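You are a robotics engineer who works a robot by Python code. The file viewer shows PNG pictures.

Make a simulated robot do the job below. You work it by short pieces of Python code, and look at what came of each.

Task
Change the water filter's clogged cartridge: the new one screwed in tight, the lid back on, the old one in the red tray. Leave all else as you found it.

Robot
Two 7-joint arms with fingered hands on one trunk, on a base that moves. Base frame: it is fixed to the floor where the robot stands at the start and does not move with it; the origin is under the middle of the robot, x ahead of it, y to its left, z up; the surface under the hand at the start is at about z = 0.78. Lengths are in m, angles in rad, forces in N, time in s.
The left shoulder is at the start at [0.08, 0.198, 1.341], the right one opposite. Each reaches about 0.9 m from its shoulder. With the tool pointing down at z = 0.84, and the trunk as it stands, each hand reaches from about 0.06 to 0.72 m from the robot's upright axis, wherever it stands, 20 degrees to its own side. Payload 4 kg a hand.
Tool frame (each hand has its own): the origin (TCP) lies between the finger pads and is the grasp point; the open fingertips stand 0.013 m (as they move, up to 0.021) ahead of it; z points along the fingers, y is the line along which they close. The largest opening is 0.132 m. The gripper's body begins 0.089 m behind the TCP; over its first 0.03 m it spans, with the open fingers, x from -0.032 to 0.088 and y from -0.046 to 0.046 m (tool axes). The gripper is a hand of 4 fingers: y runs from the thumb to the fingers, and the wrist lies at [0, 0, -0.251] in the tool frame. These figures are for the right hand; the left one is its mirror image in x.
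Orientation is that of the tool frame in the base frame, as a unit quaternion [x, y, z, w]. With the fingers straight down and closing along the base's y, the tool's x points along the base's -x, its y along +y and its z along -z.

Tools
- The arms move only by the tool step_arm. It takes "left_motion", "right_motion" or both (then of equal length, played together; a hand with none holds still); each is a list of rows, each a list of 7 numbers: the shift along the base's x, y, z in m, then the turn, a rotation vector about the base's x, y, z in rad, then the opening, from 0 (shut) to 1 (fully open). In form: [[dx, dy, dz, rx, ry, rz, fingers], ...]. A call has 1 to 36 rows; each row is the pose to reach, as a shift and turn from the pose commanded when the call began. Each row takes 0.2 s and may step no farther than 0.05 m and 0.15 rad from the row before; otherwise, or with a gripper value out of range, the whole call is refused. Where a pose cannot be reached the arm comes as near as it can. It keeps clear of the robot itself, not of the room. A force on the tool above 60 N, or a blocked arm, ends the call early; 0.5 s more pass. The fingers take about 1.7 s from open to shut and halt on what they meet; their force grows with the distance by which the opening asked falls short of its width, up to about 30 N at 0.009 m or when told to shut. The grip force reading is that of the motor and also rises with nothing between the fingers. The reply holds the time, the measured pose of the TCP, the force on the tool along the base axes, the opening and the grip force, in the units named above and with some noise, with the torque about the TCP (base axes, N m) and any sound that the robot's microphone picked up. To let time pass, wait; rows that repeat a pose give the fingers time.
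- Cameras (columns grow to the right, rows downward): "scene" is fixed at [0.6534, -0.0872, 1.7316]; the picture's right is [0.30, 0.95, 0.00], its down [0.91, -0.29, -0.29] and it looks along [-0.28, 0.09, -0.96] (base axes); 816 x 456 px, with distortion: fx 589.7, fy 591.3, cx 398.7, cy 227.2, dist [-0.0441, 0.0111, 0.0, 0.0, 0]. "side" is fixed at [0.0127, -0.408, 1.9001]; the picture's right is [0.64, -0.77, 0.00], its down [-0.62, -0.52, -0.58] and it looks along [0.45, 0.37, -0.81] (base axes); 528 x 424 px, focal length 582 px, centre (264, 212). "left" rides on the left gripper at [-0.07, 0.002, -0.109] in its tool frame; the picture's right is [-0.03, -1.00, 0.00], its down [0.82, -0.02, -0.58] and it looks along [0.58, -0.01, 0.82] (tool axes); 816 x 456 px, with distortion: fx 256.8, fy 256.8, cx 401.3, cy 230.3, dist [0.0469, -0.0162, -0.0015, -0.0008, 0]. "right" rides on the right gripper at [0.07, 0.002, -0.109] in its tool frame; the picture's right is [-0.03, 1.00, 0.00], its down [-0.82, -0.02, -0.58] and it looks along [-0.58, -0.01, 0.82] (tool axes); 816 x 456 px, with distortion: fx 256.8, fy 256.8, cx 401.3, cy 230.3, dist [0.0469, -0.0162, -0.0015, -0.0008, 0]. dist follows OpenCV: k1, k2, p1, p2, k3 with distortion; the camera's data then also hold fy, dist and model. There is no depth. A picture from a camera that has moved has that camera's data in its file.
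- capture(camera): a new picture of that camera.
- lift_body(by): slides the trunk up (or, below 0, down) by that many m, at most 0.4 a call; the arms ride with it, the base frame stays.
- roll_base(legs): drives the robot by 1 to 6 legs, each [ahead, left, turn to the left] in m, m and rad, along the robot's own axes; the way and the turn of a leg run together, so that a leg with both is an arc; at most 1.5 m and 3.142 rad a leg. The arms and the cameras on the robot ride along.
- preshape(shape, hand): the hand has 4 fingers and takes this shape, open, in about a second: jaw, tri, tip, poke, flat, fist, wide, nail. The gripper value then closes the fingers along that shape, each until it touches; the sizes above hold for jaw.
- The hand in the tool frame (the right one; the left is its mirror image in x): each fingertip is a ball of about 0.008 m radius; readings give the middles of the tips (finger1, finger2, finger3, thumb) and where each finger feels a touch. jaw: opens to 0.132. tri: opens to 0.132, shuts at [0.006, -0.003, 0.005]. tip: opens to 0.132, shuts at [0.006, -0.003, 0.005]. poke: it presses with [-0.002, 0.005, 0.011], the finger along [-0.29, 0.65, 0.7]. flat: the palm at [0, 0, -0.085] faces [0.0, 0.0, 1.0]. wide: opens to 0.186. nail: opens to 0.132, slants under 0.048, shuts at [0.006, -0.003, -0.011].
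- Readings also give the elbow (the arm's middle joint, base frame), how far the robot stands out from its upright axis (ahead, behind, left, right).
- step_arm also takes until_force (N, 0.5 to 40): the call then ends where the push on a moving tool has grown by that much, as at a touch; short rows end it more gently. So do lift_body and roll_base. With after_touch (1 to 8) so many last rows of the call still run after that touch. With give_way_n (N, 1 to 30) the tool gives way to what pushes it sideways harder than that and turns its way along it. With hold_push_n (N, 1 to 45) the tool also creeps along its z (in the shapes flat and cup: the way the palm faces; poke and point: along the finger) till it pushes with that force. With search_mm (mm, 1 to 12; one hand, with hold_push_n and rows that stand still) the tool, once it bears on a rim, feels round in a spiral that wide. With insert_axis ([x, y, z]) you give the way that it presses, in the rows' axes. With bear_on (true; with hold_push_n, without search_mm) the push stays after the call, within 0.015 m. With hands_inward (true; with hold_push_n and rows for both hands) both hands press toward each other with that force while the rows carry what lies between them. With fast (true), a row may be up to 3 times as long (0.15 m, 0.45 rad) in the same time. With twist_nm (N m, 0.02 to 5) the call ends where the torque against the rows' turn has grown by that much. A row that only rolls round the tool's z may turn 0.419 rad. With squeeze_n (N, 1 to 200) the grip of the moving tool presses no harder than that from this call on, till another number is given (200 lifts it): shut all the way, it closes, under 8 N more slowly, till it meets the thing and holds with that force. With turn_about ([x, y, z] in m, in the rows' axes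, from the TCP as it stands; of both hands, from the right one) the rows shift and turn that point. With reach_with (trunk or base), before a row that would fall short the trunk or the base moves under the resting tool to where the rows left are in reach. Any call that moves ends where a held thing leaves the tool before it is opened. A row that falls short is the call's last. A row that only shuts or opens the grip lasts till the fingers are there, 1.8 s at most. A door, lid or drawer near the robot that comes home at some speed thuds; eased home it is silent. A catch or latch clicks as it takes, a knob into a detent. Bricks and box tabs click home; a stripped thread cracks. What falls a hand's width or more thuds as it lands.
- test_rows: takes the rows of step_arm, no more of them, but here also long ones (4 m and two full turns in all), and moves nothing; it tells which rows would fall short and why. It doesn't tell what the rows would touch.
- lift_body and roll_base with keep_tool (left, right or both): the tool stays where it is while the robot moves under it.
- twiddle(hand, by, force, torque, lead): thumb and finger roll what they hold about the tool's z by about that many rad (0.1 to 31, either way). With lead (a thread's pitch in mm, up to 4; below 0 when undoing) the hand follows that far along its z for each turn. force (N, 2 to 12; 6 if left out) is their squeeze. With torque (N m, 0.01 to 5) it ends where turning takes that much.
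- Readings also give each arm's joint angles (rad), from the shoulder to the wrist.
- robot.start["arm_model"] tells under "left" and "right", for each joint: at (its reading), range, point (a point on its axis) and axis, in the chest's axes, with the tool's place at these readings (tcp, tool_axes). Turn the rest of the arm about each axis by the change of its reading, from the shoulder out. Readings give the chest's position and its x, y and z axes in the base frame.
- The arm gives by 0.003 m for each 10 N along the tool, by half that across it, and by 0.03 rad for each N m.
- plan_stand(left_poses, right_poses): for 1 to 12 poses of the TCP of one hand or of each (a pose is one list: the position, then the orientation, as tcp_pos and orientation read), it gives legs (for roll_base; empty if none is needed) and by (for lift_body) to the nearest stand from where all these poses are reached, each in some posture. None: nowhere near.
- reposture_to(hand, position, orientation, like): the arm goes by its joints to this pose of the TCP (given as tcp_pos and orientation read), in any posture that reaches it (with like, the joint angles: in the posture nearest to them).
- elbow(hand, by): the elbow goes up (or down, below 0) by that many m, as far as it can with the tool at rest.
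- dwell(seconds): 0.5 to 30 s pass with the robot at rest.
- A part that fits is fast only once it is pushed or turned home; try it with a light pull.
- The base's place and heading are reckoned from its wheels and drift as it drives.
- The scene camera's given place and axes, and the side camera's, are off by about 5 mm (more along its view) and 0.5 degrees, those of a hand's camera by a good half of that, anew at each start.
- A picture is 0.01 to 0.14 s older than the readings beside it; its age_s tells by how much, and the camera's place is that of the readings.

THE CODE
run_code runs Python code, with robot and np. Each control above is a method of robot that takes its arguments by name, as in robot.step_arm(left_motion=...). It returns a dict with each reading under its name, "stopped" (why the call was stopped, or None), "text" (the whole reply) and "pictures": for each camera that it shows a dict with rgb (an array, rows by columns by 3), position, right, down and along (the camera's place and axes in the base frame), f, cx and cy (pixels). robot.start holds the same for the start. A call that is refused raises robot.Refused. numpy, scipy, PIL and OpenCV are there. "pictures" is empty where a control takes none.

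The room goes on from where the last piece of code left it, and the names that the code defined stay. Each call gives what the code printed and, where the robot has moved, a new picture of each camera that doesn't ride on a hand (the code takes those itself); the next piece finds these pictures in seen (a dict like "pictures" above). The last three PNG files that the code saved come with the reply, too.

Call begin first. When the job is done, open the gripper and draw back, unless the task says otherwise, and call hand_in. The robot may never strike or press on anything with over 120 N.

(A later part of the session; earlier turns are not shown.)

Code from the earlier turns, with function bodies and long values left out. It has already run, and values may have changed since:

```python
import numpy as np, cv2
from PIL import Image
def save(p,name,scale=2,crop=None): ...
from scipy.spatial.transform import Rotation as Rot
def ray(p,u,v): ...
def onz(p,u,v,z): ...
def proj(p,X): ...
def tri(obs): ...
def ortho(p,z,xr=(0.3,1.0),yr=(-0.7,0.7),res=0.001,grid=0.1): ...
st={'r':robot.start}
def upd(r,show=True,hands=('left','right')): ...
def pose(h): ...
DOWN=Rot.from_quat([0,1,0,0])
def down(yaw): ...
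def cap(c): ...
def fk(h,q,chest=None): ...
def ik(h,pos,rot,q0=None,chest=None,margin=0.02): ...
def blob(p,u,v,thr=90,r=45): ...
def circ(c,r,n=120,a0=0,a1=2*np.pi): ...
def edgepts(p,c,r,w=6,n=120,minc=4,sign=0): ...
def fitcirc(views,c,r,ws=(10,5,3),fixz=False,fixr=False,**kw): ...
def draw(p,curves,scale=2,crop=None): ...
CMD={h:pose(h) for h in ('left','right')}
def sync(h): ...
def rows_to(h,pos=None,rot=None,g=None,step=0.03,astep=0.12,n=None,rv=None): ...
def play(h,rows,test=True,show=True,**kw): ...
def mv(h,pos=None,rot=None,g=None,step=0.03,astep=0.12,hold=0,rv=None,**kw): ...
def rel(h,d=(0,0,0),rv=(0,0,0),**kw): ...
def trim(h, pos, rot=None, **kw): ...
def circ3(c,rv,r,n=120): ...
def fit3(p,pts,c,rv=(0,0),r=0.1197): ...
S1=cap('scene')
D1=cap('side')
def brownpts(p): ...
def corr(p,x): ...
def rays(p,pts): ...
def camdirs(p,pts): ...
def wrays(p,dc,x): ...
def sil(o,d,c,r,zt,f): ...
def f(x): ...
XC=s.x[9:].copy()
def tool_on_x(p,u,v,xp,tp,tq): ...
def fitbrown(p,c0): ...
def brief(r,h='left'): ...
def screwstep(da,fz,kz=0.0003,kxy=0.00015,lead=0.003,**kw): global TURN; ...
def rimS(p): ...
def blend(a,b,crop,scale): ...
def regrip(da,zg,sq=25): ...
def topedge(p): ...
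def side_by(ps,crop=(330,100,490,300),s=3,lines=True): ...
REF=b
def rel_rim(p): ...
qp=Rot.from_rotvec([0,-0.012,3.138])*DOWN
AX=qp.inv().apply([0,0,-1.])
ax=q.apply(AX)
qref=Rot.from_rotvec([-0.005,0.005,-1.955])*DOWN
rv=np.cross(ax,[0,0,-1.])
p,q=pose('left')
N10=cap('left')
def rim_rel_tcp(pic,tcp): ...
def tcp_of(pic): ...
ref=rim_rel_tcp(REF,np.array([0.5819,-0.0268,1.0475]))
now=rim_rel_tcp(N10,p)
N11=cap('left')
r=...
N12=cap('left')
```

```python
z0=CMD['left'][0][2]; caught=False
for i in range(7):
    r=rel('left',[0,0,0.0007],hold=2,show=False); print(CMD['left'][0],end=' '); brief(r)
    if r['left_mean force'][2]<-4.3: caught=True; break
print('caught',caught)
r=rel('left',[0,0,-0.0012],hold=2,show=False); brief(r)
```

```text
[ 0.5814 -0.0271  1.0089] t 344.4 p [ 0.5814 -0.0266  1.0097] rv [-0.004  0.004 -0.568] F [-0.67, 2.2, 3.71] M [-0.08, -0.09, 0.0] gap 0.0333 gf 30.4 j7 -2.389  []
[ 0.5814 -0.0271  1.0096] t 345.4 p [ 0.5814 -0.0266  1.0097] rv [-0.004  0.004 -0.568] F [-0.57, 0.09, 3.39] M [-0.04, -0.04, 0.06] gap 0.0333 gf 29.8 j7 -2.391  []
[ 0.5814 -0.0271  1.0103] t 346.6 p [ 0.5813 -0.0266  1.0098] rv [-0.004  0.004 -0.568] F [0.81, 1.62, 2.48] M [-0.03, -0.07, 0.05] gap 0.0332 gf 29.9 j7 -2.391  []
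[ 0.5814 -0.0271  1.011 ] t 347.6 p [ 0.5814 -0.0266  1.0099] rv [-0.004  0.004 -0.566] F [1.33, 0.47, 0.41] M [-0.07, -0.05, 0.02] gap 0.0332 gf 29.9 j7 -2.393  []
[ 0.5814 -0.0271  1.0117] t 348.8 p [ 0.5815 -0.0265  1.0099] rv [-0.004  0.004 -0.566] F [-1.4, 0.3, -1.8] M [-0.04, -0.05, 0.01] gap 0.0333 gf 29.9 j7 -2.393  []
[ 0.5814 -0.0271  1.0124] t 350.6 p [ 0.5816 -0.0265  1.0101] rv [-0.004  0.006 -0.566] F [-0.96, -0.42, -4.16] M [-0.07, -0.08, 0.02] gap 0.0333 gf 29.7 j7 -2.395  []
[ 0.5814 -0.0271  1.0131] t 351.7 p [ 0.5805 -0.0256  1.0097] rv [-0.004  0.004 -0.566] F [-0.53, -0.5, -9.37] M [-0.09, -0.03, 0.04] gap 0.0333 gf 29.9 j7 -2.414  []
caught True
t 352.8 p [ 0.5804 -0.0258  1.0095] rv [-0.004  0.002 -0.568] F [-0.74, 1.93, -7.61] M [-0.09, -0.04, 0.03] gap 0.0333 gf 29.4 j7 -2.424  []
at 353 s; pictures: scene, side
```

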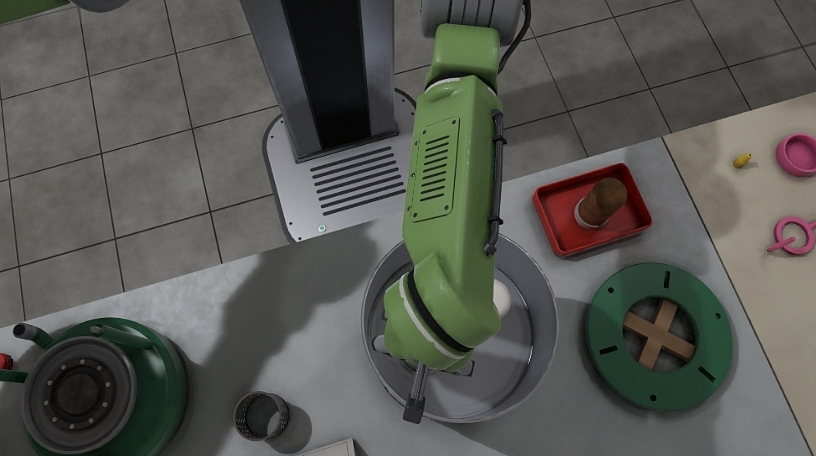

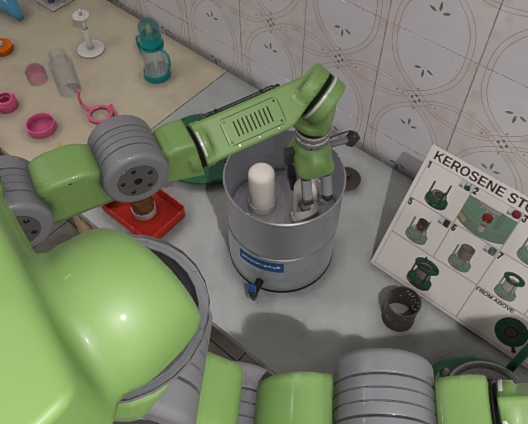

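```python
r=rel('left',[0,0,-0.002],hold=2,show=False); brief(r)
def stroke_in(zg,xy=(0.5821,-0.0269),n=16):
    p=CMD['left'][0]
    r=mv('left',g=0.4,hold=3,show=False); brief(r)
    r=mv('left',[*xy,p[2]],show=False)
    yaw=(CMD['left'][1]*DOWN.inv()).as_rotvec()[2]
    da=(4.33-yaw)%(2*np.pi)
    print('wind back',da)
    r=regrip(da,zg,sq=30)
    if r['stopped']: return r
    for i in range(n):
        r=screwstep(-0.35,1.0,twist_nm=0.22,lead=0.002,kz=0.00022)
        if r['stopped'] or np.linalg.norm(r['left_wrist_force'])>12 or r['left_joint angles'][6]<-2.3 or abs(r['left_moment'][2])>0.2: break
    return r
r=stroke_in(1.0085)
N12=cap('left'); save(N12,'a.png',2); print(rimS(cap('scene')))
```

```text
t 353.9 p [ 0.5806 -0.0269  1.0099] rv [-0.002  0.006 -0.57 ] F [-0.66, 2.21, -5.48] M [0.0, -0.06, 0.01] gap 0.0333 gf 29.3 j7 -2.424  []
t 355.7 p [ 0.5804 -0.0267  1.01  ] rv [-0.002  0.008 -0.57 ] F [-0.1, 0.78, -0.68] M [0.01, 0.03, 0.0] gap 0.0537 gf 0.0 j7 -2.426  []
wind back 4.901860357639483
t 357.1 p [ 0.5823 -0.0274  1.0094] rv [-0.002  0.008 -0.57 ] F [-0.12, -0.04, 0.24] M [-0.03, -0.02, 0.0] gap 0.0537 gf 0.0 j7 -2.424  []
t 358.7 p [ 0.581  -0.0244  1.0586] rv [-0.002  0.008 -0.57 ] F [0.3, -0.2, -0.1] M [0.03, 0.01, -0.01] gap 0.0537 gf 0.0 j7 -2.52  []
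t 363.8 p [ 0.5827 -0.0261  1.0566] rv [ 0.     0.007 -1.952] F [0.06, -0.2, -0.02] M [-0.03, -0.02, 0.0] gap 0.0536 gf 0.1 j7 2.0  []
t 366.4 p [ 0.5817 -0.0257  1.0082] rv [ 0.     0.007 -1.952] F [-0.18, -0.05, 0.37] M [0.01, 0.0, -0.01] gap 0.0536 gf 0.0 j7 2.197  []
t 368.0 p [ 0.5819 -0.0257  1.0077] rv [ 0.     0.007 -1.952] F [0.29, -0.02, -0.02] M [-0.01, 0.01, 0.01] gap 0.0357 gf 8.3 j7 2.197  []
[[-0.0166, 0.0209, 0.0045], [0.0153, 0.021, 0.0053], [0.0164, -0.0209, 0.0058], [-0.0148, -0.0203, 0.0047]]
t 368.7 p [ 0.5822 -0.027   1.008 ] rv [ 0.     0.007 -1.952] F [0.57, -0.02, 0.23] M [-0.02, -0.02, -0.06] gap 0.0341 gf 20.6 j7 2.199  []
[[-0.016, 0.0195, 0.005], [0.0149, 0.0193, 0.0046], [0.0158, -0.0184, 0.004], [-0.016, -0.0207, 0.0052]]
turn -5.25 cmd [ 0.5822 -0.0269  1.0082] t 369.9 p [ 0.5826 -0.027   1.0079] rv [-0.003  0.01  -2.303] F [-0.25, -0.56, -0.02] M [-0.01, 0.02, 0.04] gap 0.034 gf 21.3 j7 1.855  []
turn -5.60 cmd [ 0.5821 -0.027   1.0079] t 371.3 p [ 0.5827 -0.0271  1.0078] rv [-0.003  0.011 -2.651] F [1.01, -0.64, -0.09] M [-0.02, -0.01, -0.01] gap 0.034 gf 20.5 j7 1.517  []
turn -5.95 cmd [ 0.5823 -0.0271  1.0075] t 372.8 p [ 0.5826 -0.0272  1.0078] rv [-0.003  0.012 -2.999] F [-0.06, -0.47, -0.02] M [-0.06, -0.01, 0.05] gap 0.034 gf 21.0 j7 1.18  []
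turn -6.30 cmd [ 0.5823 -0.0272  1.0072] t 374.3 p [ 0.5826 -0.0272  1.0077] rv [ 0.003 -0.012  2.933] F [0.27, -0.09, -0.29] M [-0.05, -0.07, 0.04] gap 0.0338 gf 20.8 j7 0.843  []
turn -6.65 cmd [ 0.5823 -0.0272  1.0068] t 375.8 p [ 0.5826 -0.0274  1.0075] rv [ 0.003 -0.011  2.582] F [0.73, 1.61, -0.11] M [-0.02, -0.02, 0.0] gap 0.0341 gf 25.3 j7 0.511  []
turn -7.00 cmd [ 0.5824 -0.0269  1.0064] t 378.0 p [ 0.5811 -0.0265  1.006 ] rv [ 0.002 -0.012  2.232] F [0.82, -0.2, 0.35] M [-0.08, -0.04, -0.01] gap 0.0341 gf 20.9 j7 0.173  []
turn -7.35 cmd [ 0.5826 -0.027   1.0062] t 379.5 p [ 0.5812 -0.0265  1.0056] rv [ 0.002 -0.002  1.882] F [1.99, -0.58, 3.09] M [-0.03, -0.03, 0.04] gap 0.0341 gf 29.8 j7 -0.162  []
turn -7.70 cmd [ 0.5829 -0.027   1.0065] t 381.0 p [ 0.5811 -0.0266  1.0056] rv [ 0.002 -0.002  1.537] F [0.15, -1.0, 0.16] M [0.0, -0.01, -0.01] gap 0.0342 gf 30.3 j7 -0.496  []
turn -8.05 cmd [ 0.5829 -0.0272  1.0062] t 382.5 p [ 0.5811 -0.0267  1.0055] rv [-0.002 -0.004  1.184] F [-2.71, 0.04, 0.37] M [0.0, -0.02, 0.05] gap 0.0342 gf 30.1 j7 -0.827  []
turn -8.40 cmd [ 0.5825 -0.0272  1.006 ] t 384.0 p [ 0.5823 -0.0279  1.006 ] rv [-0.004  0.004  0.832] F [-1.73, 0.38, 1.9] M [0.03, -0.03, 0.04] gap 0.0342 gf 30.4 j7 -1.168  []
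turn -8.75 cmd [ 0.5822 -0.0271  1.0061] t 385.5 p [ 0.5819 -0.0276  1.0061] rv [0.    0.    0.487] F [0.52, -0.13, 0.41] M [0.0, -0.03, 0.0] gap 0.0348 gf 21.2 j7 -1.501  []
turn -9.10 cmd [ 0.5823 -0.0271  1.0058] t 387.0 p [ 0.582  -0.0276  1.0059] rv [-0.002  0.004  0.132] F [-2.13, -0.2, 2.2] M [-0.06, -0.01, 0.02] gap 0.0345 gf 29.7 j7 -1.831  []
turn -9.45 cmd [ 0.582  -0.0272  1.006 ] t 388.5 p [ 0.5818 -0.0274  1.0058] rv [-0.002  0.002 -0.214] F [0.12, -0.22, 1.73] M [-0.09, 0.02, 0.01] gap 0.0345 gf 25.4 j7 -2.166  []
turn -9.80 cmd [ 0.582  -0.0272  1.006 ] t 390.0 p [ 0.5813 -0.0259  1.006 ] rv [-0.004  0.006 -0.568] F [1.4, -0.33, 0.05] M [-0.06, -0.02, 0.04] gap 0.0343 gf 21.0 j7 -2.505  []
[0.5788 0.0115]
at 390 s; pictures: scene, side, a.png
```

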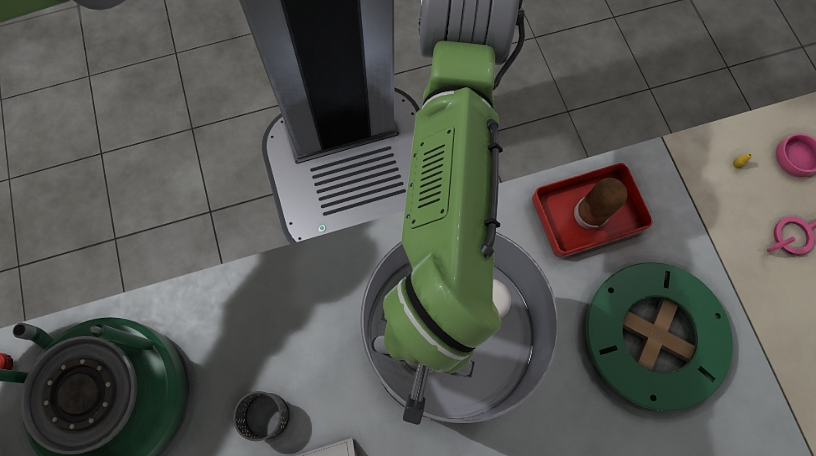

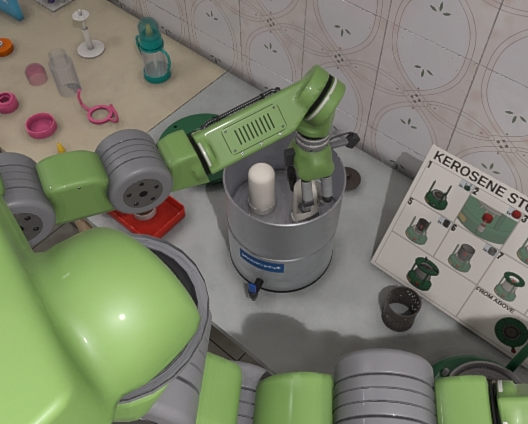

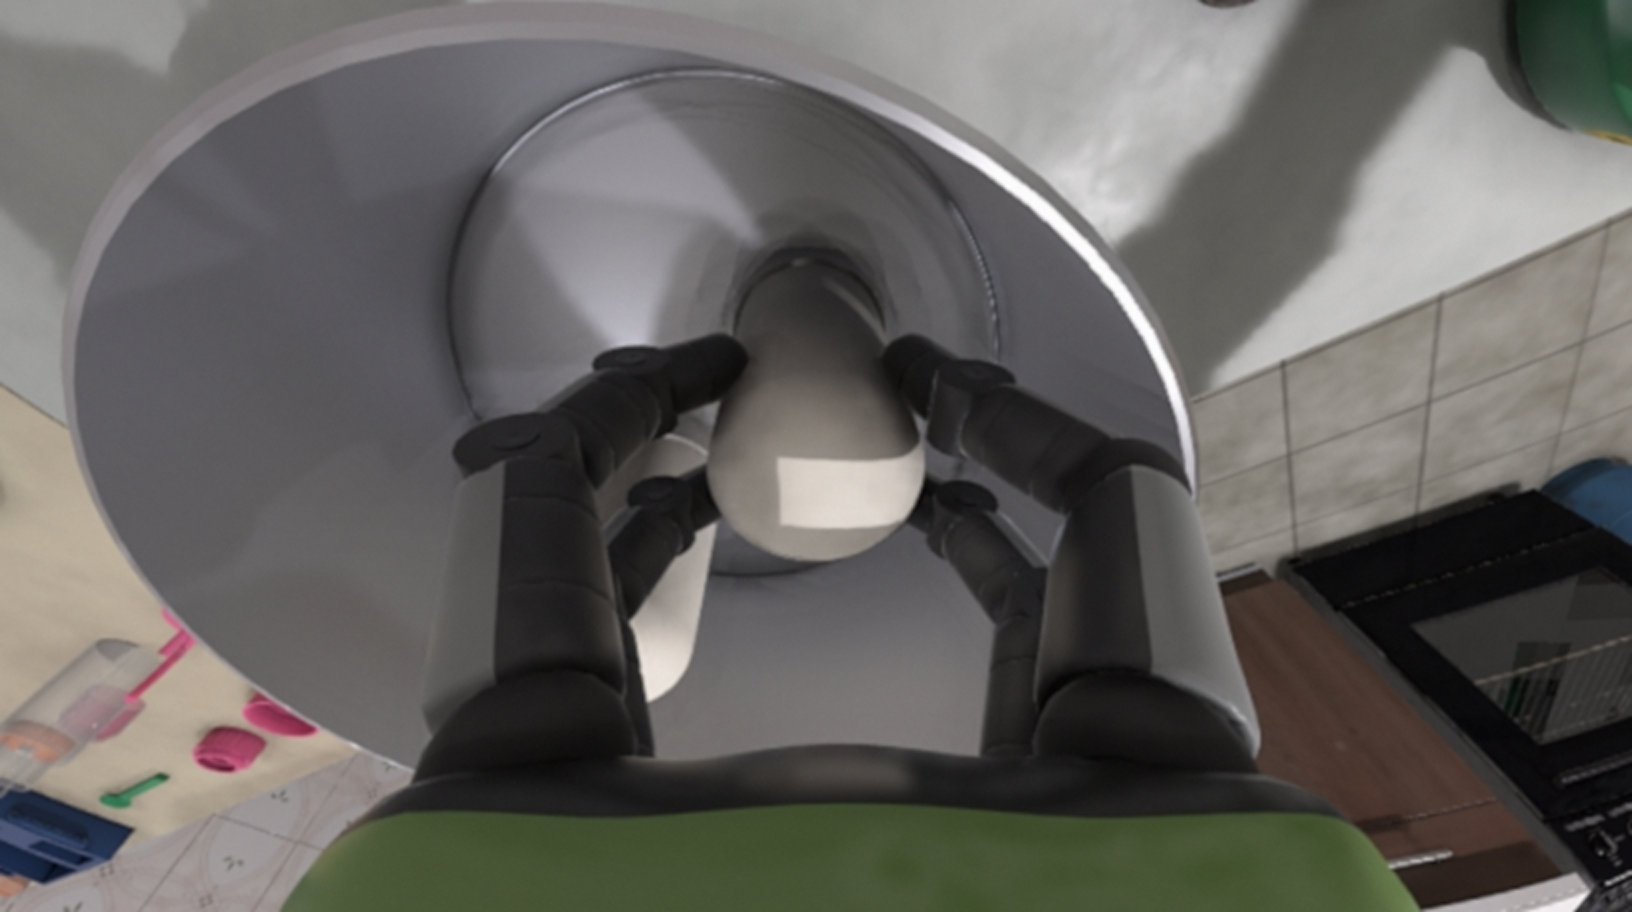

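```python
r=stroke_in(1.0070,xy=(0.5823,-0.0271))
N12=cap('left'); save(N12,'a.png',1); print(rimS(cap('scene')))
```

```text
t 391.8 p [ 0.5811 -0.0258  1.0059] rv [-0.004  0.006 -0.568] F [0.23, 0.04, 0.39] M [-0.01, -0.02, 0.0] gap 0.0543 gf 0.1 j7 -2.505  []
wind back 4.900000003204536
t 393.0 p [ 0.5811 -0.0258  1.0059] rv [-0.004  0.006 -0.568] F [-0.2, -0.05, 0.17] M [-0.04, 0.0, -0.01] gap 0.0543 gf 0.0 j7 -2.505  []
t 394.5 p [ 0.5835 -0.0272  1.0573] rv [-0.004  0.006 -0.568] F [-1.2, 0.3, 0.0] M [-0.01, -0.03, 0.03] gap 0.0542 gf 0.1 j7 -2.599  []
t 399.8 p [ 0.5814 -0.0263  1.058 ] rv [-0.005  0.007 -1.948] F [-0.01, -0.12, -0.17] M [0.0, 0.01, -0.03] gap 0.0542 gf 0.0 j7 1.897  []
t 402.6 p [ 0.5822 -0.0274  1.0062] rv [-0.005  0.007 -1.948] F [0.48, 0.05, 0.28] M [-0.01, 0.0, -0.04] gap 0.0542 gf 0.1 j7 2.18  []
t 404.5 p [ 0.5817 -0.0272  1.0057] rv [-0.005  0.007 -1.951] F [-0.51, 0.27, 0.08] M [-0.01, -0.01, -0.05] gap 0.0349 gf 9.8 j7 2.18  []
[[-0.0148, 0.021, 0.0045], [0.0164, 0.0214, 0.0047], [0.0141, -0.0207, 0.0046], [-0.0143, -0.0201, 0.0051]]
t 405.9 p [ 0.5816 -0.0268  1.0057] rv [-0.005  0.007 -1.948] F [-1.49, 0.53, 0.05] M [0.04, -0.01, 0.01] gap 0.0335 gf 30.1 j7 2.182  []
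[[-0.0149, 0.0202, 0.0038], [0.0164, 0.0214, 0.0051], [0.0152, -0.0197, 0.005], [-0.0167, -0.0192, 0.0038]]
turn -10.15 cmd [ 0.5821 -0.027   1.0067] t 407.0 p [ 0.5815 -0.0266  1.0056] rv [-0.003  0.015 -2.297] F [-2.8, 0.22, -0.09] M [0.02, -0.07, 0.02] gap 0.0336 gf 29.8 j7 1.834  []
turn -10.50 cmd [ 0.5817 -0.027   1.0063] t 408.1 p [ 0.5815 -0.0265  1.0055] rv [-0.008  0.014 -2.657] F [-3.22, 1.85, -0.29] M [0.05, -0.06, 0.06] gap 0.0336 gf 29.9 j7 1.48  []
turn -10.85 cmd [ 0.5812 -0.0267  1.0059] t 409.6 p [ 0.5814 -0.0263  1.0053] rv [ 0.003  0.009 -2.999] F [-0.6, 2.22, 0.07] M [0.04, -0.04, 0.04] gap 0.0336 gf 29.8 j7 1.141  []
turn -11.20 cmd [ 0.5811 -0.0264  1.0056] t 411.1 p [ 0.5824 -0.0252  1.0058] rv [-0.003 -0.009  2.933] F [0.27, 0.56, -0.26] M [0.01, -0.07, -0.01] gap 0.0334 gf 30.4 j7 0.796  []
turn -11.55 cmd [ 0.5811 -0.0263  1.0052] t 412.6 p [ 0.5825 -0.025   1.0057] rv [-0.003 -0.011  2.582] F [0.09, -0.21, -0.05] M [0.0, -0.06, 0.02] gap 0.0334 gf 29.6 j7 0.45  []
turn -11.90 cmd [ 0.5811 -0.0263  1.0049] t 414.1 p [ 0.5825 -0.025   1.0056] rv [-0.    -0.01   2.232] F [3.18, -0.08, -0.08] M [-0.07, -0.06, 0.02] gap 0.0335 gf 30.6 j7 0.105  []
turn -12.25 cmd [ 0.5816 -0.0263  1.0045] t 416.3 p [ 0.5827 -0.0249  1.0054] rv [-0.007 -0.007  1.885] F [1.13, 0.18, 0.03] M [0.0, -0.03, -0.02] gap 0.0331 gf 30.0 j7 -0.232  []
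turn -12.60 cmd [ 0.5818 -0.0263  1.0042] t 417.8 p [ 0.5816 -0.0258  1.0043] rv [-0.007 -0.007  1.537] F [3.68, -0.78, 1.43] M [0.0, -0.05, 0.06] gap 0.0331 gf 29.9 j7 -0.571  []
turn -12.95 cmd [ 0.5823 -0.0264  1.0042] t 419.3 p [ 0.5819 -0.0259  1.0041] rv [-0.002 -0.006  1.184] F [0.98, -0.72, 2.02] M [-0.08, -0.03, 0.0] gap 0.0333 gf 30.1 j7 -0.929  []
turn -13.30 cmd [ 0.5825 -0.0265  1.0043] t 420.8 p [ 0.5821 -0.0261  1.0041] rv [-0.006 -0.006  0.834] F [1.13, -0.99, 1.03] M [-0.08, -0.02, 0.02] gap 0.0333 gf 30.0 j7 -1.267  []
turn -13.65 cmd [ 0.5827 -0.0267  1.0042] t 422.3 p [ 0.5823 -0.0263  1.0039] rv [-0.008  0.     0.483] F [1.09, -0.88, 0.32] M [-0.05, -0.03, 0.0] gap 0.0333 gf 29.5 j7 -1.606  []
turn -14.00 cmd [ 0.5828 -0.0268  1.0039] t 423.8 p [ 0.5823 -0.0265  1.0037] rv [-0.006  0.002  0.134] F [0.6, -1.36, 2.11] M [-0.07, -0.04, 0.04] gap 0.0333 gf 30.0 j7 -1.939  []
turn -14.35 cmd [ 0.5829 -0.027   1.0041] t 425.3 p [ 0.5822 -0.0268  1.0037] rv [-0.008  0.006 -0.214] F [0.56, -1.03, 1.84] M [-0.04, -0.03, -0.02] gap 0.0333 gf 30.0 j7 -2.276  []
turn -14.70 cmd [ 0.583  -0.0272  1.0041] t 426.8 p [ 0.5828 -0.0269  1.0031] rv [-0.008  0.004 -0.568] F [-0.81, -0.23, 3.61] M [-0.03, -0.01, 0.01] gap 0.0333 gf 30.2 j7 -2.609  []
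[0.5788 0.0115]
at 427 s; pictures: scene, side, a.png
```

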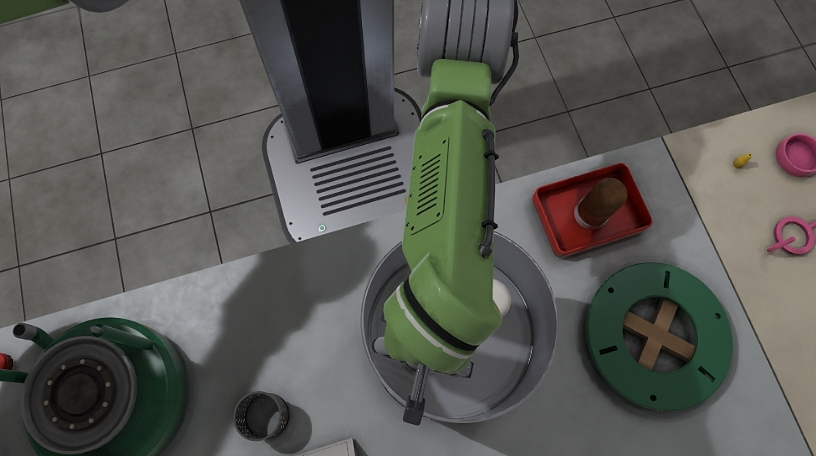

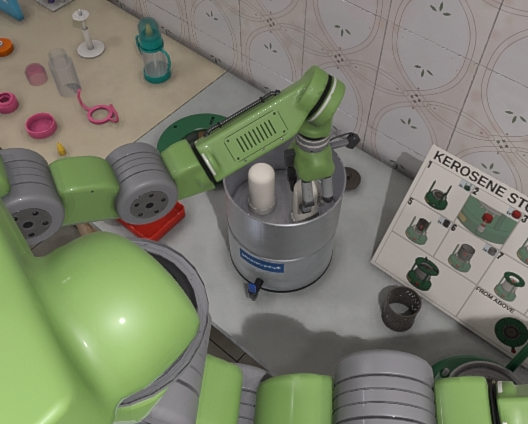

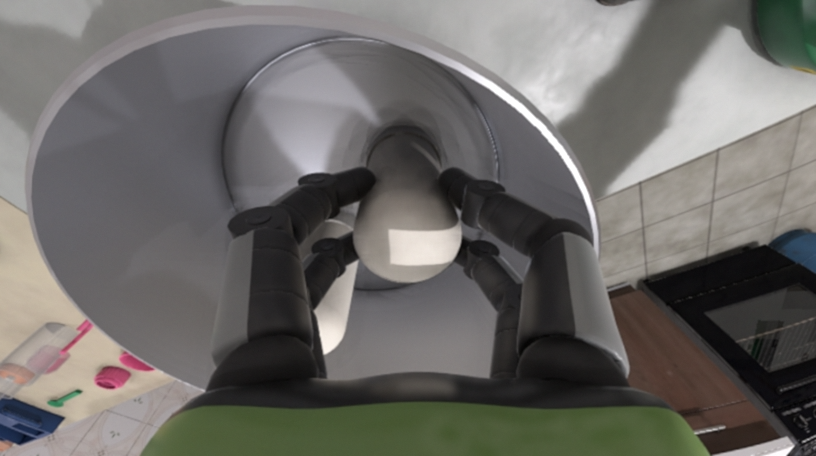

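```python
r=stroke_in(1.0055,xy=(0.5822,-0.0268),n=9)
if not r['stopped'] and abs(r['left_moment'][2])<0.15:
  for i in range(14):
    r=screwstep(-0.15,1.0,twist_nm=0.22,lead=0.002,kz=0.00022)
    if r['stopped'] or r['left_joint angles'][6]<-2.6 or abs(r['left_moment'][2])>0.15: break
N12=cap('left'); save(N12,'a.png',1); print(rimS(cap('scene')))
```

```text
t 428.6 p [ 0.5831 -0.0266  1.0029] rv [-0.006  0.004 -0.566] F [-0.49, -0.05, 1.54] M [0.0, 0.02, -0.02] gap 0.0544 gf 0.0 j7 -2.609  []
wind back 4.900000000000005
t 430.0 p [ 0.5818 -0.0259  1.0045] rv [-0.006  0.004 -0.566] F [-0.04, -0.02, -0.17] M [0.01, -0.02, -0.01] gap 0.0544 gf 0.1 j7 -2.613  []
t 431.5 p [ 0.5809 -0.0256  1.0565] rv [-0.006  0.004 -0.566] F [0.4, -0.4, -0.1] M [0.01, -0.01, 0.02] gap 0.0544 gf 0.0 j7 -2.752  []
t 436.7 p [ 0.5818 -0.0271  1.0571] rv [-0.005  0.009 -1.955] F [0.13, 0.05, -0.3] M [0.0, -0.02, 0.0] gap 0.0544 gf 0.1 j7 1.873  []
t 439.5 p [ 0.5809 -0.0262  1.005 ] rv [-0.005  0.009 -1.955] F [-0.07, -0.25, -0.47] M [-0.03, -0.02, 0.02] gap 0.0544 gf 0.0 j7 2.173  []
t 441.4 p [ 0.5811 -0.0263  1.0048] rv [-0.005  0.009 -1.955] F [0.28, -0.07, -0.08] M [0.01, -0.01, -0.01] gap 0.0357 gf 9.8 j7 2.173  []
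[[-0.0148, 0.0205, 0.0044], [0.0149, 0.0212, 0.0049], [0.0148, -0.0195, 0.0048], [-0.015, -0.0198, 0.0052]]
t 442.8 p [ 0.5814 -0.0259  1.0047] rv [-0.005  0.009 -1.955] F [0.46, 0.17, -0.14] M [0.01, 0.0, 0.0] gap 0.0345 gf 29.5 j7 2.175  []
[[-0.0158, 0.0212, 0.0046], [0.0154, 0.0202, 0.0044], [0.0151, -0.0187, 0.0038], [-0.0153, -0.0188, 0.0045]]
turn -15.05 cmd [ 0.5823 -0.0268  1.0051] t 444.0 p [ 0.5816 -0.0258  1.0046] rv [-0.003  0.005 -2.299] F [0.38, -0.83, -0.01] M [-0.01, 0.02, -0.01] gap 0.0346 gf 29.8 j7 1.831  []
turn -15.40 cmd [ 0.5823 -0.0269  1.0048] t 445.5 p [ 0.5825 -0.026   1.0046] rv [-0.003  0.008 -2.655] F [-2.69, -0.04, -0.14] M [-0.03, 0.05, 0.01] gap 0.0344 gf 30.0 j7 1.484  []
turn -15.75 cmd [ 0.5819 -0.0269  1.0044] t 447.0 p [ 0.5825 -0.0261  1.0044] rv [-0.003  0.012 -3.002] F [0.77, 2.2, 0.16] M [-0.01, 0.01, 0.02] gap 0.0343 gf 29.8 j7 1.138  []
turn -16.10 cmd [ 0.582  -0.0266  1.0041] t 448.5 p [ 0.5827 -0.0263  1.0043] rv [ 0.003 -0.012  2.929] F [1.07, 1.63, 0.21] M [0.06, 0.0, 0.0] gap 0.0343 gf 29.7 j7 0.789  []
turn -16.45 cmd [ 0.5822 -0.0263  1.0039] t 450.7 p [ 0.5828 -0.0263  1.0041] rv [-0.    -0.005  2.582] F [0.76, -0.59, 0.82] M [0.02, -0.02, 0.01] gap 0.0343 gf 30.2 j7 0.449  []
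turn -16.80 cmd [ 0.5823 -0.0264  1.0037] t 452.2 p [ 0.5822 -0.0263  1.0038] rv [-0.    -0.002  2.235] F [-0.3, -0.26, 2.53] M [0.09, -0.06, 0.1] gap 0.0347 gf 30.5 j7 0.101  []
turn -17.15 cmd [ 0.5823 -0.0265  1.0039] t 453.7 p [ 0.5822 -0.0264  1.0037] rv [-0.002 -0.009  1.88 ] F [0.87, -0.95, 2.89] M [-0.02, -0.03, -0.02] gap 0.0347 gf 29.5 j7 -0.248  []
turn -17.50 cmd [ 0.5824 -0.0266  1.0042] t 455.2 p [ 0.5821 -0.0265  1.0036] rv [ 0.    -0.007  1.531] F [-0.57, -3.23, 2.78] M [0.01, -0.04, 0.02] gap 0.0347 gf 29.8 j7 -0.592  []
turn -17.85 cmd [ 0.5823 -0.0271  1.0045] t 456.7 p [ 0.582  -0.0266  1.0035] rv [-0.002 -0.004  1.181] F [0.53, -3.3, 1.04] M [-0.01, -0.08, 0.03] gap 0.0347 gf 29.6 j7 -0.941  []
turn -18.00 cmd [ 0.5824 -0.0276  1.0045] t 458.0 p [ 0.582  -0.0267  1.0035] rv [ 0.    -0.006  1.034] F [1.06, -1.25, 0.21] M [-0.01, -0.05, 0.03] gap 0.0346 gf 29.9 j7 -1.084  []
turn -18.15 cmd [ 0.5826 -0.0278  1.0043] t 459.3 p [ 0.582  -0.0268  1.0034] rv [-0.004 -0.004  0.884] F [0.23, -0.4, -0.07] M [0.03, -0.05, 0.0] gap 0.0346 gf 30.4 j7 -1.227  []
turn -18.30 cmd [ 0.5826 -0.0278  1.004 ] t 460.6 p [ 0.5826 -0.0273  1.0031] rv [-0.004 -0.004  0.735] F [-2.0, 0.55, 2.38] M [-0.01, 0.0, 0.04] gap 0.0346 gf 29.7 j7 -1.37  []
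turn -18.45 cmd [ 0.5823 -0.0277  1.0042] t 462.0 p [ 0.5824 -0.0273  1.0031] rv [-0.004 -0.004  0.582] F [0.44, -0.4, 0.39] M [-0.03, -0.03, 0.02] gap 0.0346 gf 30.2 j7 -1.524  []
turn -18.60 cmd [ 0.5824 -0.0278  1.004 ] t 463.3 p [ 0.5823 -0.0273  1.0031] rv [-0.004 -0.004  0.436] F [0.44, -0.83, 0.04] M [-0.08, -0.04, 0.02] gap 0.0347 gf 30.3 j7 -1.669  []
turn -18.75 cmd [ 0.5824 -0.0279  1.0038] t 464.6 p [ 0.5822 -0.0273  1.003 ] rv [-0.004 -0.004  0.287] F [0.34, -0.82, 0.24] M [-0.11, -0.05, 0.05] gap 0.0347 gf 30.0 j7 -1.815  []
turn -18.90 cmd [ 0.5825 -0.0281  1.0036] t 465.9 p [ 0.5822 -0.0274  1.0029] rv [-0.002 -0.002  0.138] F [-2.73, 0.66, 2.28] M [-0.02, -0.02, 0.17] gap 0.0346 gf 29.5 j7 -1.955  []
[0.5787 0.0116]
at 466 s; pictures: scene, side, a.png
```

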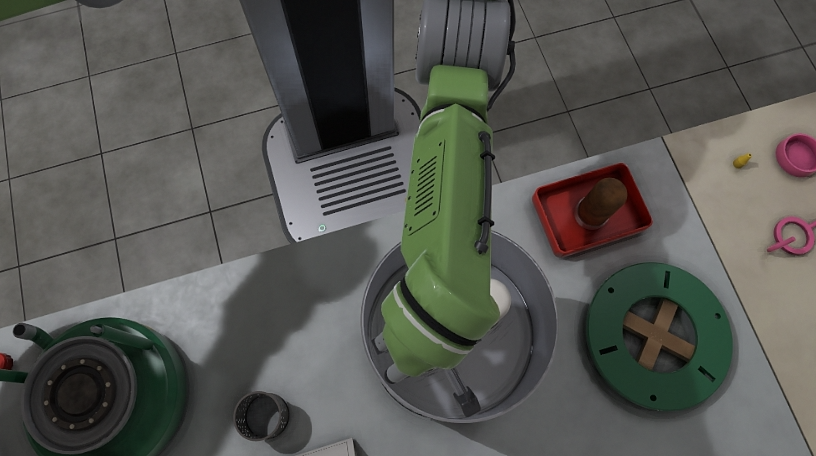

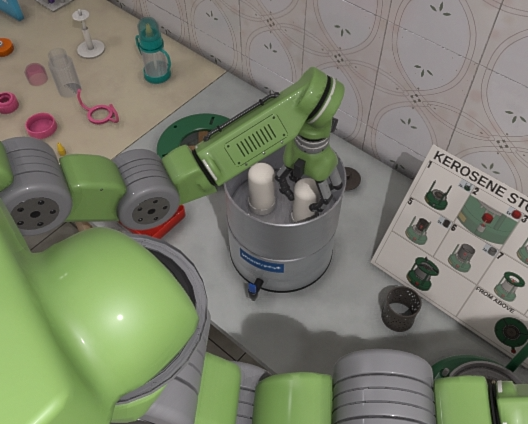

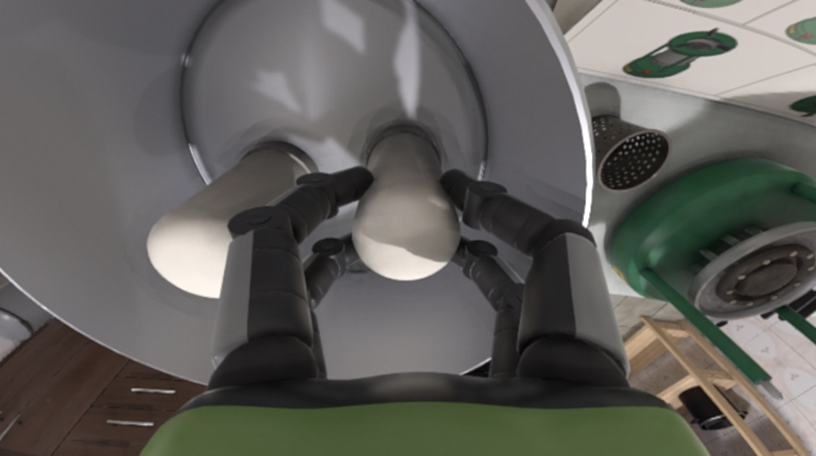

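```python
def meanM(n=4):
    Ms=[st['r']['left_moment']]
    for k in range(n-1): Ms.append(upd(robot.dwell(seconds=0.5),False)['left_moment'])
    return np.mean(Ms,0)
for i in range(10):
    r=screwstep(-0.05,1.0,twist_nm=0.25,lead=0.002,kz=0.00015,kxy=0.0001)
    M=meanM(3); print('    Mz',M)
    if r['stopped'] or r['left_joint angles'][6]<-2.75 or abs(M[2])>0.42: break
print(r['left_touch'],r['left_fingertips'])
N13=cap('left'); save(N13,'a.png',1); print(rimS(cap('scene')))
```

```text
turn -18.95 cmd [ 0.5822 -0.028   1.0038] t 467.0 p [ 0.5822 -0.0274  1.0029] rv [-0.004  0.     0.09 ] F [-3.02, 0.69, 1.82] M [-0.04, -0.03, 0.19] gap 0.0346 gf 30.4 j7 -2.004  []
    Mz [-0.03   -0.0233  0.2   ]
turn -19.00 cmd [ 0.5819 -0.0279  1.0039] t 469.1 p [ 0.5821 -0.0273  1.003 ] rv [-0.002  0.     0.04 ] F [-0.46, -0.69, 0.62] M [-0.05, -0.03, 0.21] gap 0.0347 gf 30.0 j7 -2.056  []
    Mz [-0.0667 -0.04    0.21  ]
turn -19.05 cmd [ 0.5819 -0.028   1.0038] t 471.2 p [ 0.5821 -0.0274  1.0029] rv [-0.006  0.    -0.008] F [-1.59, 0.41, 2.69] M [-0.03, -0.08, 0.23] gap 0.0346 gf 30.2 j7 -2.1  []
    Mz [-0.03   -0.04    0.2567]
turn -19.10 cmd [ 0.5817 -0.028   1.004 ] t 473.4 p [ 0.5809 -0.0271  1.0027] rv [-0.002  0.002 -0.058] F [0.23, -0.29, -0.1] M [-0.06, -0.07, 0.27] gap 0.0346 gf 30.0 j7 -2.152  []
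    Mz [-0.06   -0.0667  0.2533]
turn -19.15 cmd [ 0.5817 -0.028   1.0038] t 475.5 p [ 0.581  -0.0271  1.0026] rv [-0.006  0.002 -0.108] F [-2.37, 1.33, 2.59] M [-0.01, -0.02, 0.29] gap 0.0346 gf 29.5 j7 -2.199  []
    Mz [-0.02 -0.04  0.3 ]
turn -19.20 cmd [ 0.5814 -0.0279  1.0041] t 477.6 p [ 0.5808 -0.0272  1.0026] rv [-0.004  0.    -0.158] F [0.49, 2.12, 0.28] M [-0.01, -0.06, 0.26] gap 0.0346 gf 29.7 j7 -2.25  []
    Mz [-0.0267 -0.04    0.27  ]
turn -19.25 cmd [ 0.5805 -0.0271  1.0026] t 479.6 p [ 0.5805 -0.0271  1.0026] rv [-0.004  0.    -0.19 ] F [0.12, 2.12, -0.56] M [-0.04, -0.03, 0.28] gap 0.0349 gf 30.0 j7 -2.283 stopped in row 3 (left hand): the torque grew by the amount asked; the commanded pose is now the measured one []
    Mz [-0.0433 -0.03    0.31  ]
[[-0.0164, 0.0203, 0.0047], [0.016, 0.0209, 0.0039], [0.0166, -0.0189, 0.0044], [-0.0158, -0.019, 0.0032]] [[-0.0184, 0.0241, 0.004], [0.0175, 0.0234, 0.0044], [0.0178, -0.0231, 0.0046], [-0.0183, -0.0231, 0.0043]]
[0.5788 0.0115]
at 481 s; pictures: scene, side, a.png
```

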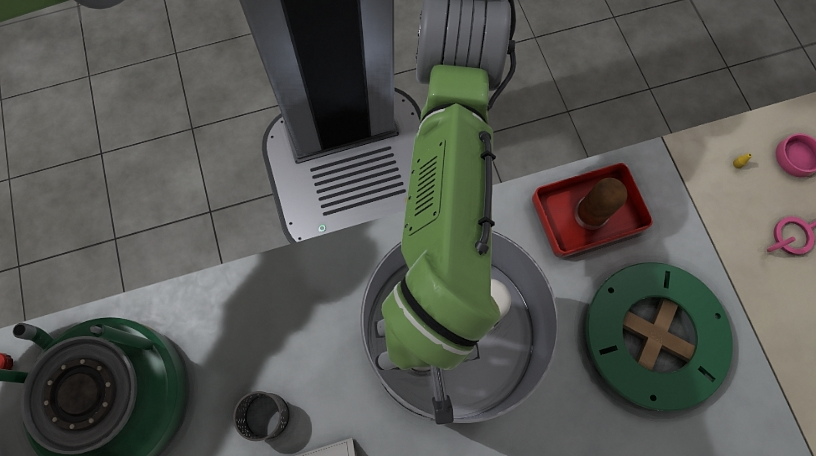

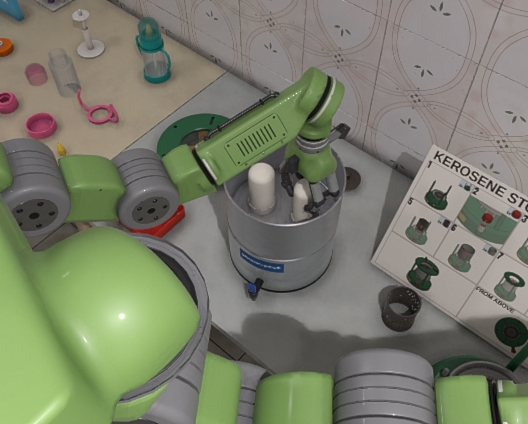

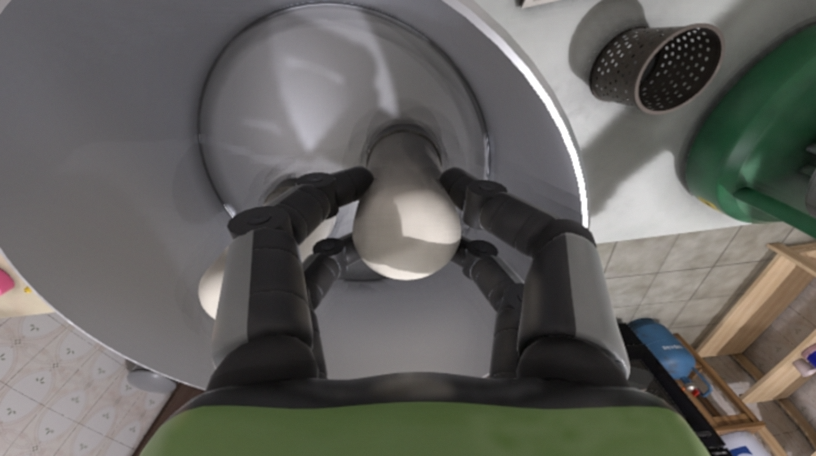

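```python
for i in range(10):
    r=screwstep(-0.025,1.0,twist_nm=0.3,lead=0.002,kz=0.00015,kxy=0.0001)
    M=meanM(3); print('    Mz',M)
    if r['left_joint angles'][6]<-2.75 or abs(M[2])>0.47: break
print(r['left_touch'],r['left_fingertips'])
N13=cap('left'); save(N13,'a.png',1); print(rimS(cap('scene')))
```

```text
turn -19.27 cmd [ 0.5805 -0.0269  1.0026] t 481.7 p [ 0.5805 -0.0269  1.0026] rv [-0.004  0.    -0.198] F [0.52, -0.35, -0.23] M [-0.05, -0.04, 0.37] gap 0.0349 gf 29.3 j7 -2.292 stopped in row 3 (left hand): the torque grew by the amount asked; the commanded pose is now the measured one []
    Mz [-0.0633 -0.0567  0.4   ]
turn -19.30 cmd [ 0.5805 -0.0269  1.0026] t 483.7 p [ 0.5805 -0.0269  1.0026] rv [-0.004  0.    -0.2  ] F [0.29, -1.58, -0.3] M [-0.05, -0.07, 0.42] gap 0.0349 gf 29.9 j7 -2.293 stopped in row 3 (left hand): the torque grew by the amount asked; the commanded pose is now the measured one []
    Mz [-0.05   -0.0567  0.44  ]
turn -19.32 cmd [ 0.5804 -0.0269  1.0026] t 485.6 p [ 0.5804 -0.0269  1.0026] rv [-0.004  0.    -0.196] F [0.9, -1.3, -0.4] M [-0.05, -0.07, 0.43] gap 0.035 gf 30.5 j7 -2.29 stopped in row 2 (left hand): the torque grew by the amount asked; the commanded pose is now the measured one []
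    Mz [-0.03   -0.05    0.4167]
turn -19.35 cmd [ 0.5804 -0.0269  1.0026] t 487.6 p [ 0.5804 -0.0269  1.0026] rv [-0.004  0.    -0.198] F [-0.27, -0.85, -0.07] M [-0.05, -0.03, 0.42] gap 0.035 gf 29.9 j7 -2.292 stopped in row 3 (left hand): the torque grew by the amount asked; the commanded pose is now the measured one []
    Mz [-0.0433 -0.04    0.44  ]
turn -19.37 cmd [ 0.5804 -0.0269  1.0026] t 489.5 p [ 0.5804 -0.0269  1.0026] rv [-0.004  0.    -0.198] F [0.38, -1.58, -0.6] M [-0.05, -0.02, 0.4] gap 0.035 gf 30.1 j7 -2.292 stopped in row 3 (left hand): the torque grew by the amount asked; the commanded pose is now the measured one []
    Mz [-0.0333 -0.0333  0.4333]
turn -19.40 cmd [ 0.5804 -0.0269  1.0026] t 491.5 p [ 0.5804 -0.0269  1.0026] rv [-0.004  0.    -0.198] F [-0.06, -1.47, 0.13] M [-0.04, -0.06, 0.4] gap 0.035 gf 30.5 j7 -2.292 stopped in row 3 (left hand): the torque grew by the amount asked; the commanded pose is now the measured one []
    Mz [-0.0333 -0.0367  0.42  ]
turn -19.42 cmd [ 0.5804 -0.0269  1.0026] t 493.5 p [ 0.5804 -0.0269  1.0026] rv [-0.004  0.    -0.2  ] F [1.48, -0.94, 0.44] M [-0.01, -0.06, 0.43] gap 0.035 gf 30.2 j7 -2.292 stopped in row 3 (left hand): the torque grew by the amount asked; the commanded pose is now the measured one []
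    Mz [-0.03   -0.06    0.4367]
turn -19.45 cmd [ 0.5804 -0.0269  1.0026] t 495.5 p [ 0.5804 -0.0269  1.0026] rv [-0.004  0.    -0.2  ] F [0.65, -0.87, 0.61] M [-0.03, -0.02, 0.44] gap 0.035 gf 29.9 j7 -2.292 stopped in row 3 (left hand): the torque grew by the amount asked; the commanded pose is now the measured one []
    Mz [-0.04   -0.0433  0.4367]
turn -19.47 cmd [ 0.5804 -0.0269  1.0026] t 497.5 p [ 0.5804 -0.0269  1.0026] rv [-0.006  0.    -0.204] F [0.91, -0.63, 0.04] M [-0.04, -0.06, 0.41] gap 0.035 gf 30.4 j7 -2.293 stopped in row 3 (left hand): the torque grew by the amount asked; the commanded pose is now the measured one []
    Mz [-0.02   -0.0233  0.43  ]
turn -19.50 cmd [ 0.5804 -0.0269  1.0026] t 499.5 p [ 0.5804 -0.0269  1.0026] rv [-0.004  0.    -0.204] F [1.09, -1.48, -0.05] M [-0.05, -0.07, 0.41] gap 0.035 gf 29.7 j7 -2.293 stopped in row 3 (left hand): the torque grew by the amount asked; the commanded pose is now the measured one []
    Mz [-0.04   -0.0533  0.4167]
[[-0.0167, 0.0195, 0.0055], [0.0156, 0.0204, 0.0039], [0.0157, -0.0186, 0.0039], [-0.0162, -0.0202, 0.0046]] [[-0.0184, 0.0235, 0.0046], [0.0189, 0.0237, 0.0044], [0.0178, -0.0231, 0.0046], [-0.0178, -0.0224, 0.0038]]
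[0.5787 0.0117]
at 501 s; pictures: scene, side, a.png
```

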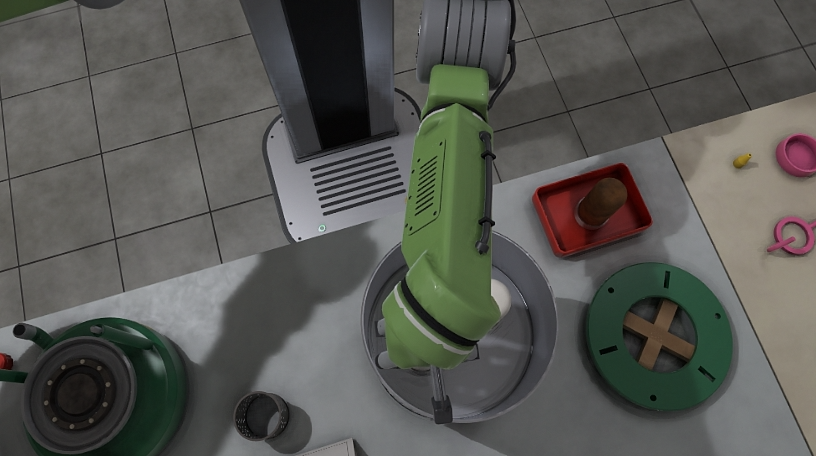

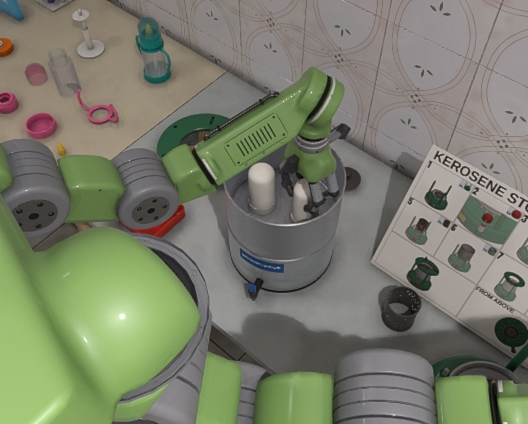

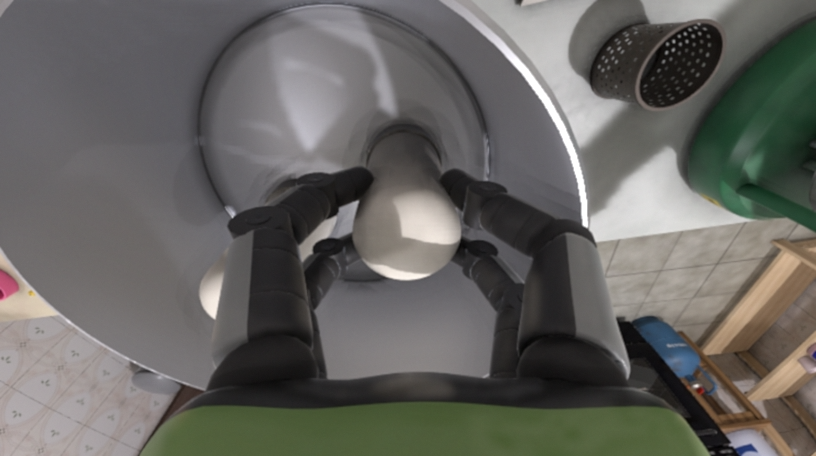

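```python
r=mv('left',g=0.38,hold=3,show=False); brief(r)
r=mv('left',[0.5808,-0.0262,1.10],step=0.008,show=False); brief(r)
r=mv('left',[0.575,0.0,1.13],down(np.pi/2),g=0.8,hold=2,show=False); brief(r)
V1=cap('left')
r=mv('left',[0.58,0.24,1.13],down(np.pi),show=False); brief(r)
r=mv('left',[0.42,0.36,1.07],down(np.pi),show=False); brief(r)
S4=cap('scene'); D4=cap('side')
save(V1,'a.png',2)
Image.fromarray(np.hstack([cv2.resize(np.ascontiguousarray(x['rgb'][120:310,210:360]),None,fx=5,fy=5,interpolation=cv2.INTER_CUBIC) for x in (D1,D4)])).save('b.png')
Image.fromarray(np.hstack([cv2.resize(np.ascontiguousarray(x['rgb'][210:435,350:570]),None,fx=3.6,fy=3.6,interpolation=cv2.INTER_CUBIC) for x in (S1,S4)])).save('c.png')
print(rimS(S1),rimS(S4))
```

```text
t 502.3 p [ 0.5814 -0.0267  1.003 ] rv [-0.004  0.002 -0.214] F [0.28, -0.27, 0.33] M [0.0, 0.02, -0.01] gap 0.0508 gf 0.1 j7 -2.307  []
t 505.3 p [ 0.5799 -0.026   1.1011] rv [-0.004  0.002 -0.214] F [0.2, -0.1, -0.4] M [-0.02, 0.03, -0.02] gap 0.0507 gf 0.0 j7 -2.52  []
t 509.5 p [ 0.5755 -0.0004  1.1301] rv [0.004 0.002 1.558] F [-0.06, 0.28, 0.25] M [-0.02, 0.01, -0.01] gap 0.1037 gf 0.0 j7 -0.75  []
t 512.8 p [0.5789 0.2408 1.1306] rv [0.003 0.003 3.128] F [-0.2, 0.3, -0.4] M [0.02, -0.01, -0.02] gap 0.1037 gf 0.0 j7 0.387  []
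t 515.3 p [0.4223 0.36   1.0704] rv [0.003 0.003 3.126] F [-0.1, 0.3, 0.3] M [0.02, -0.02, 0.02] gap 0.1037 gf 0.2 j7 0.049  []
[0.5782 0.0133] [0.5785 0.0116]
at 515 s; pictures: scene, side, a.png, b.png, c.png
```

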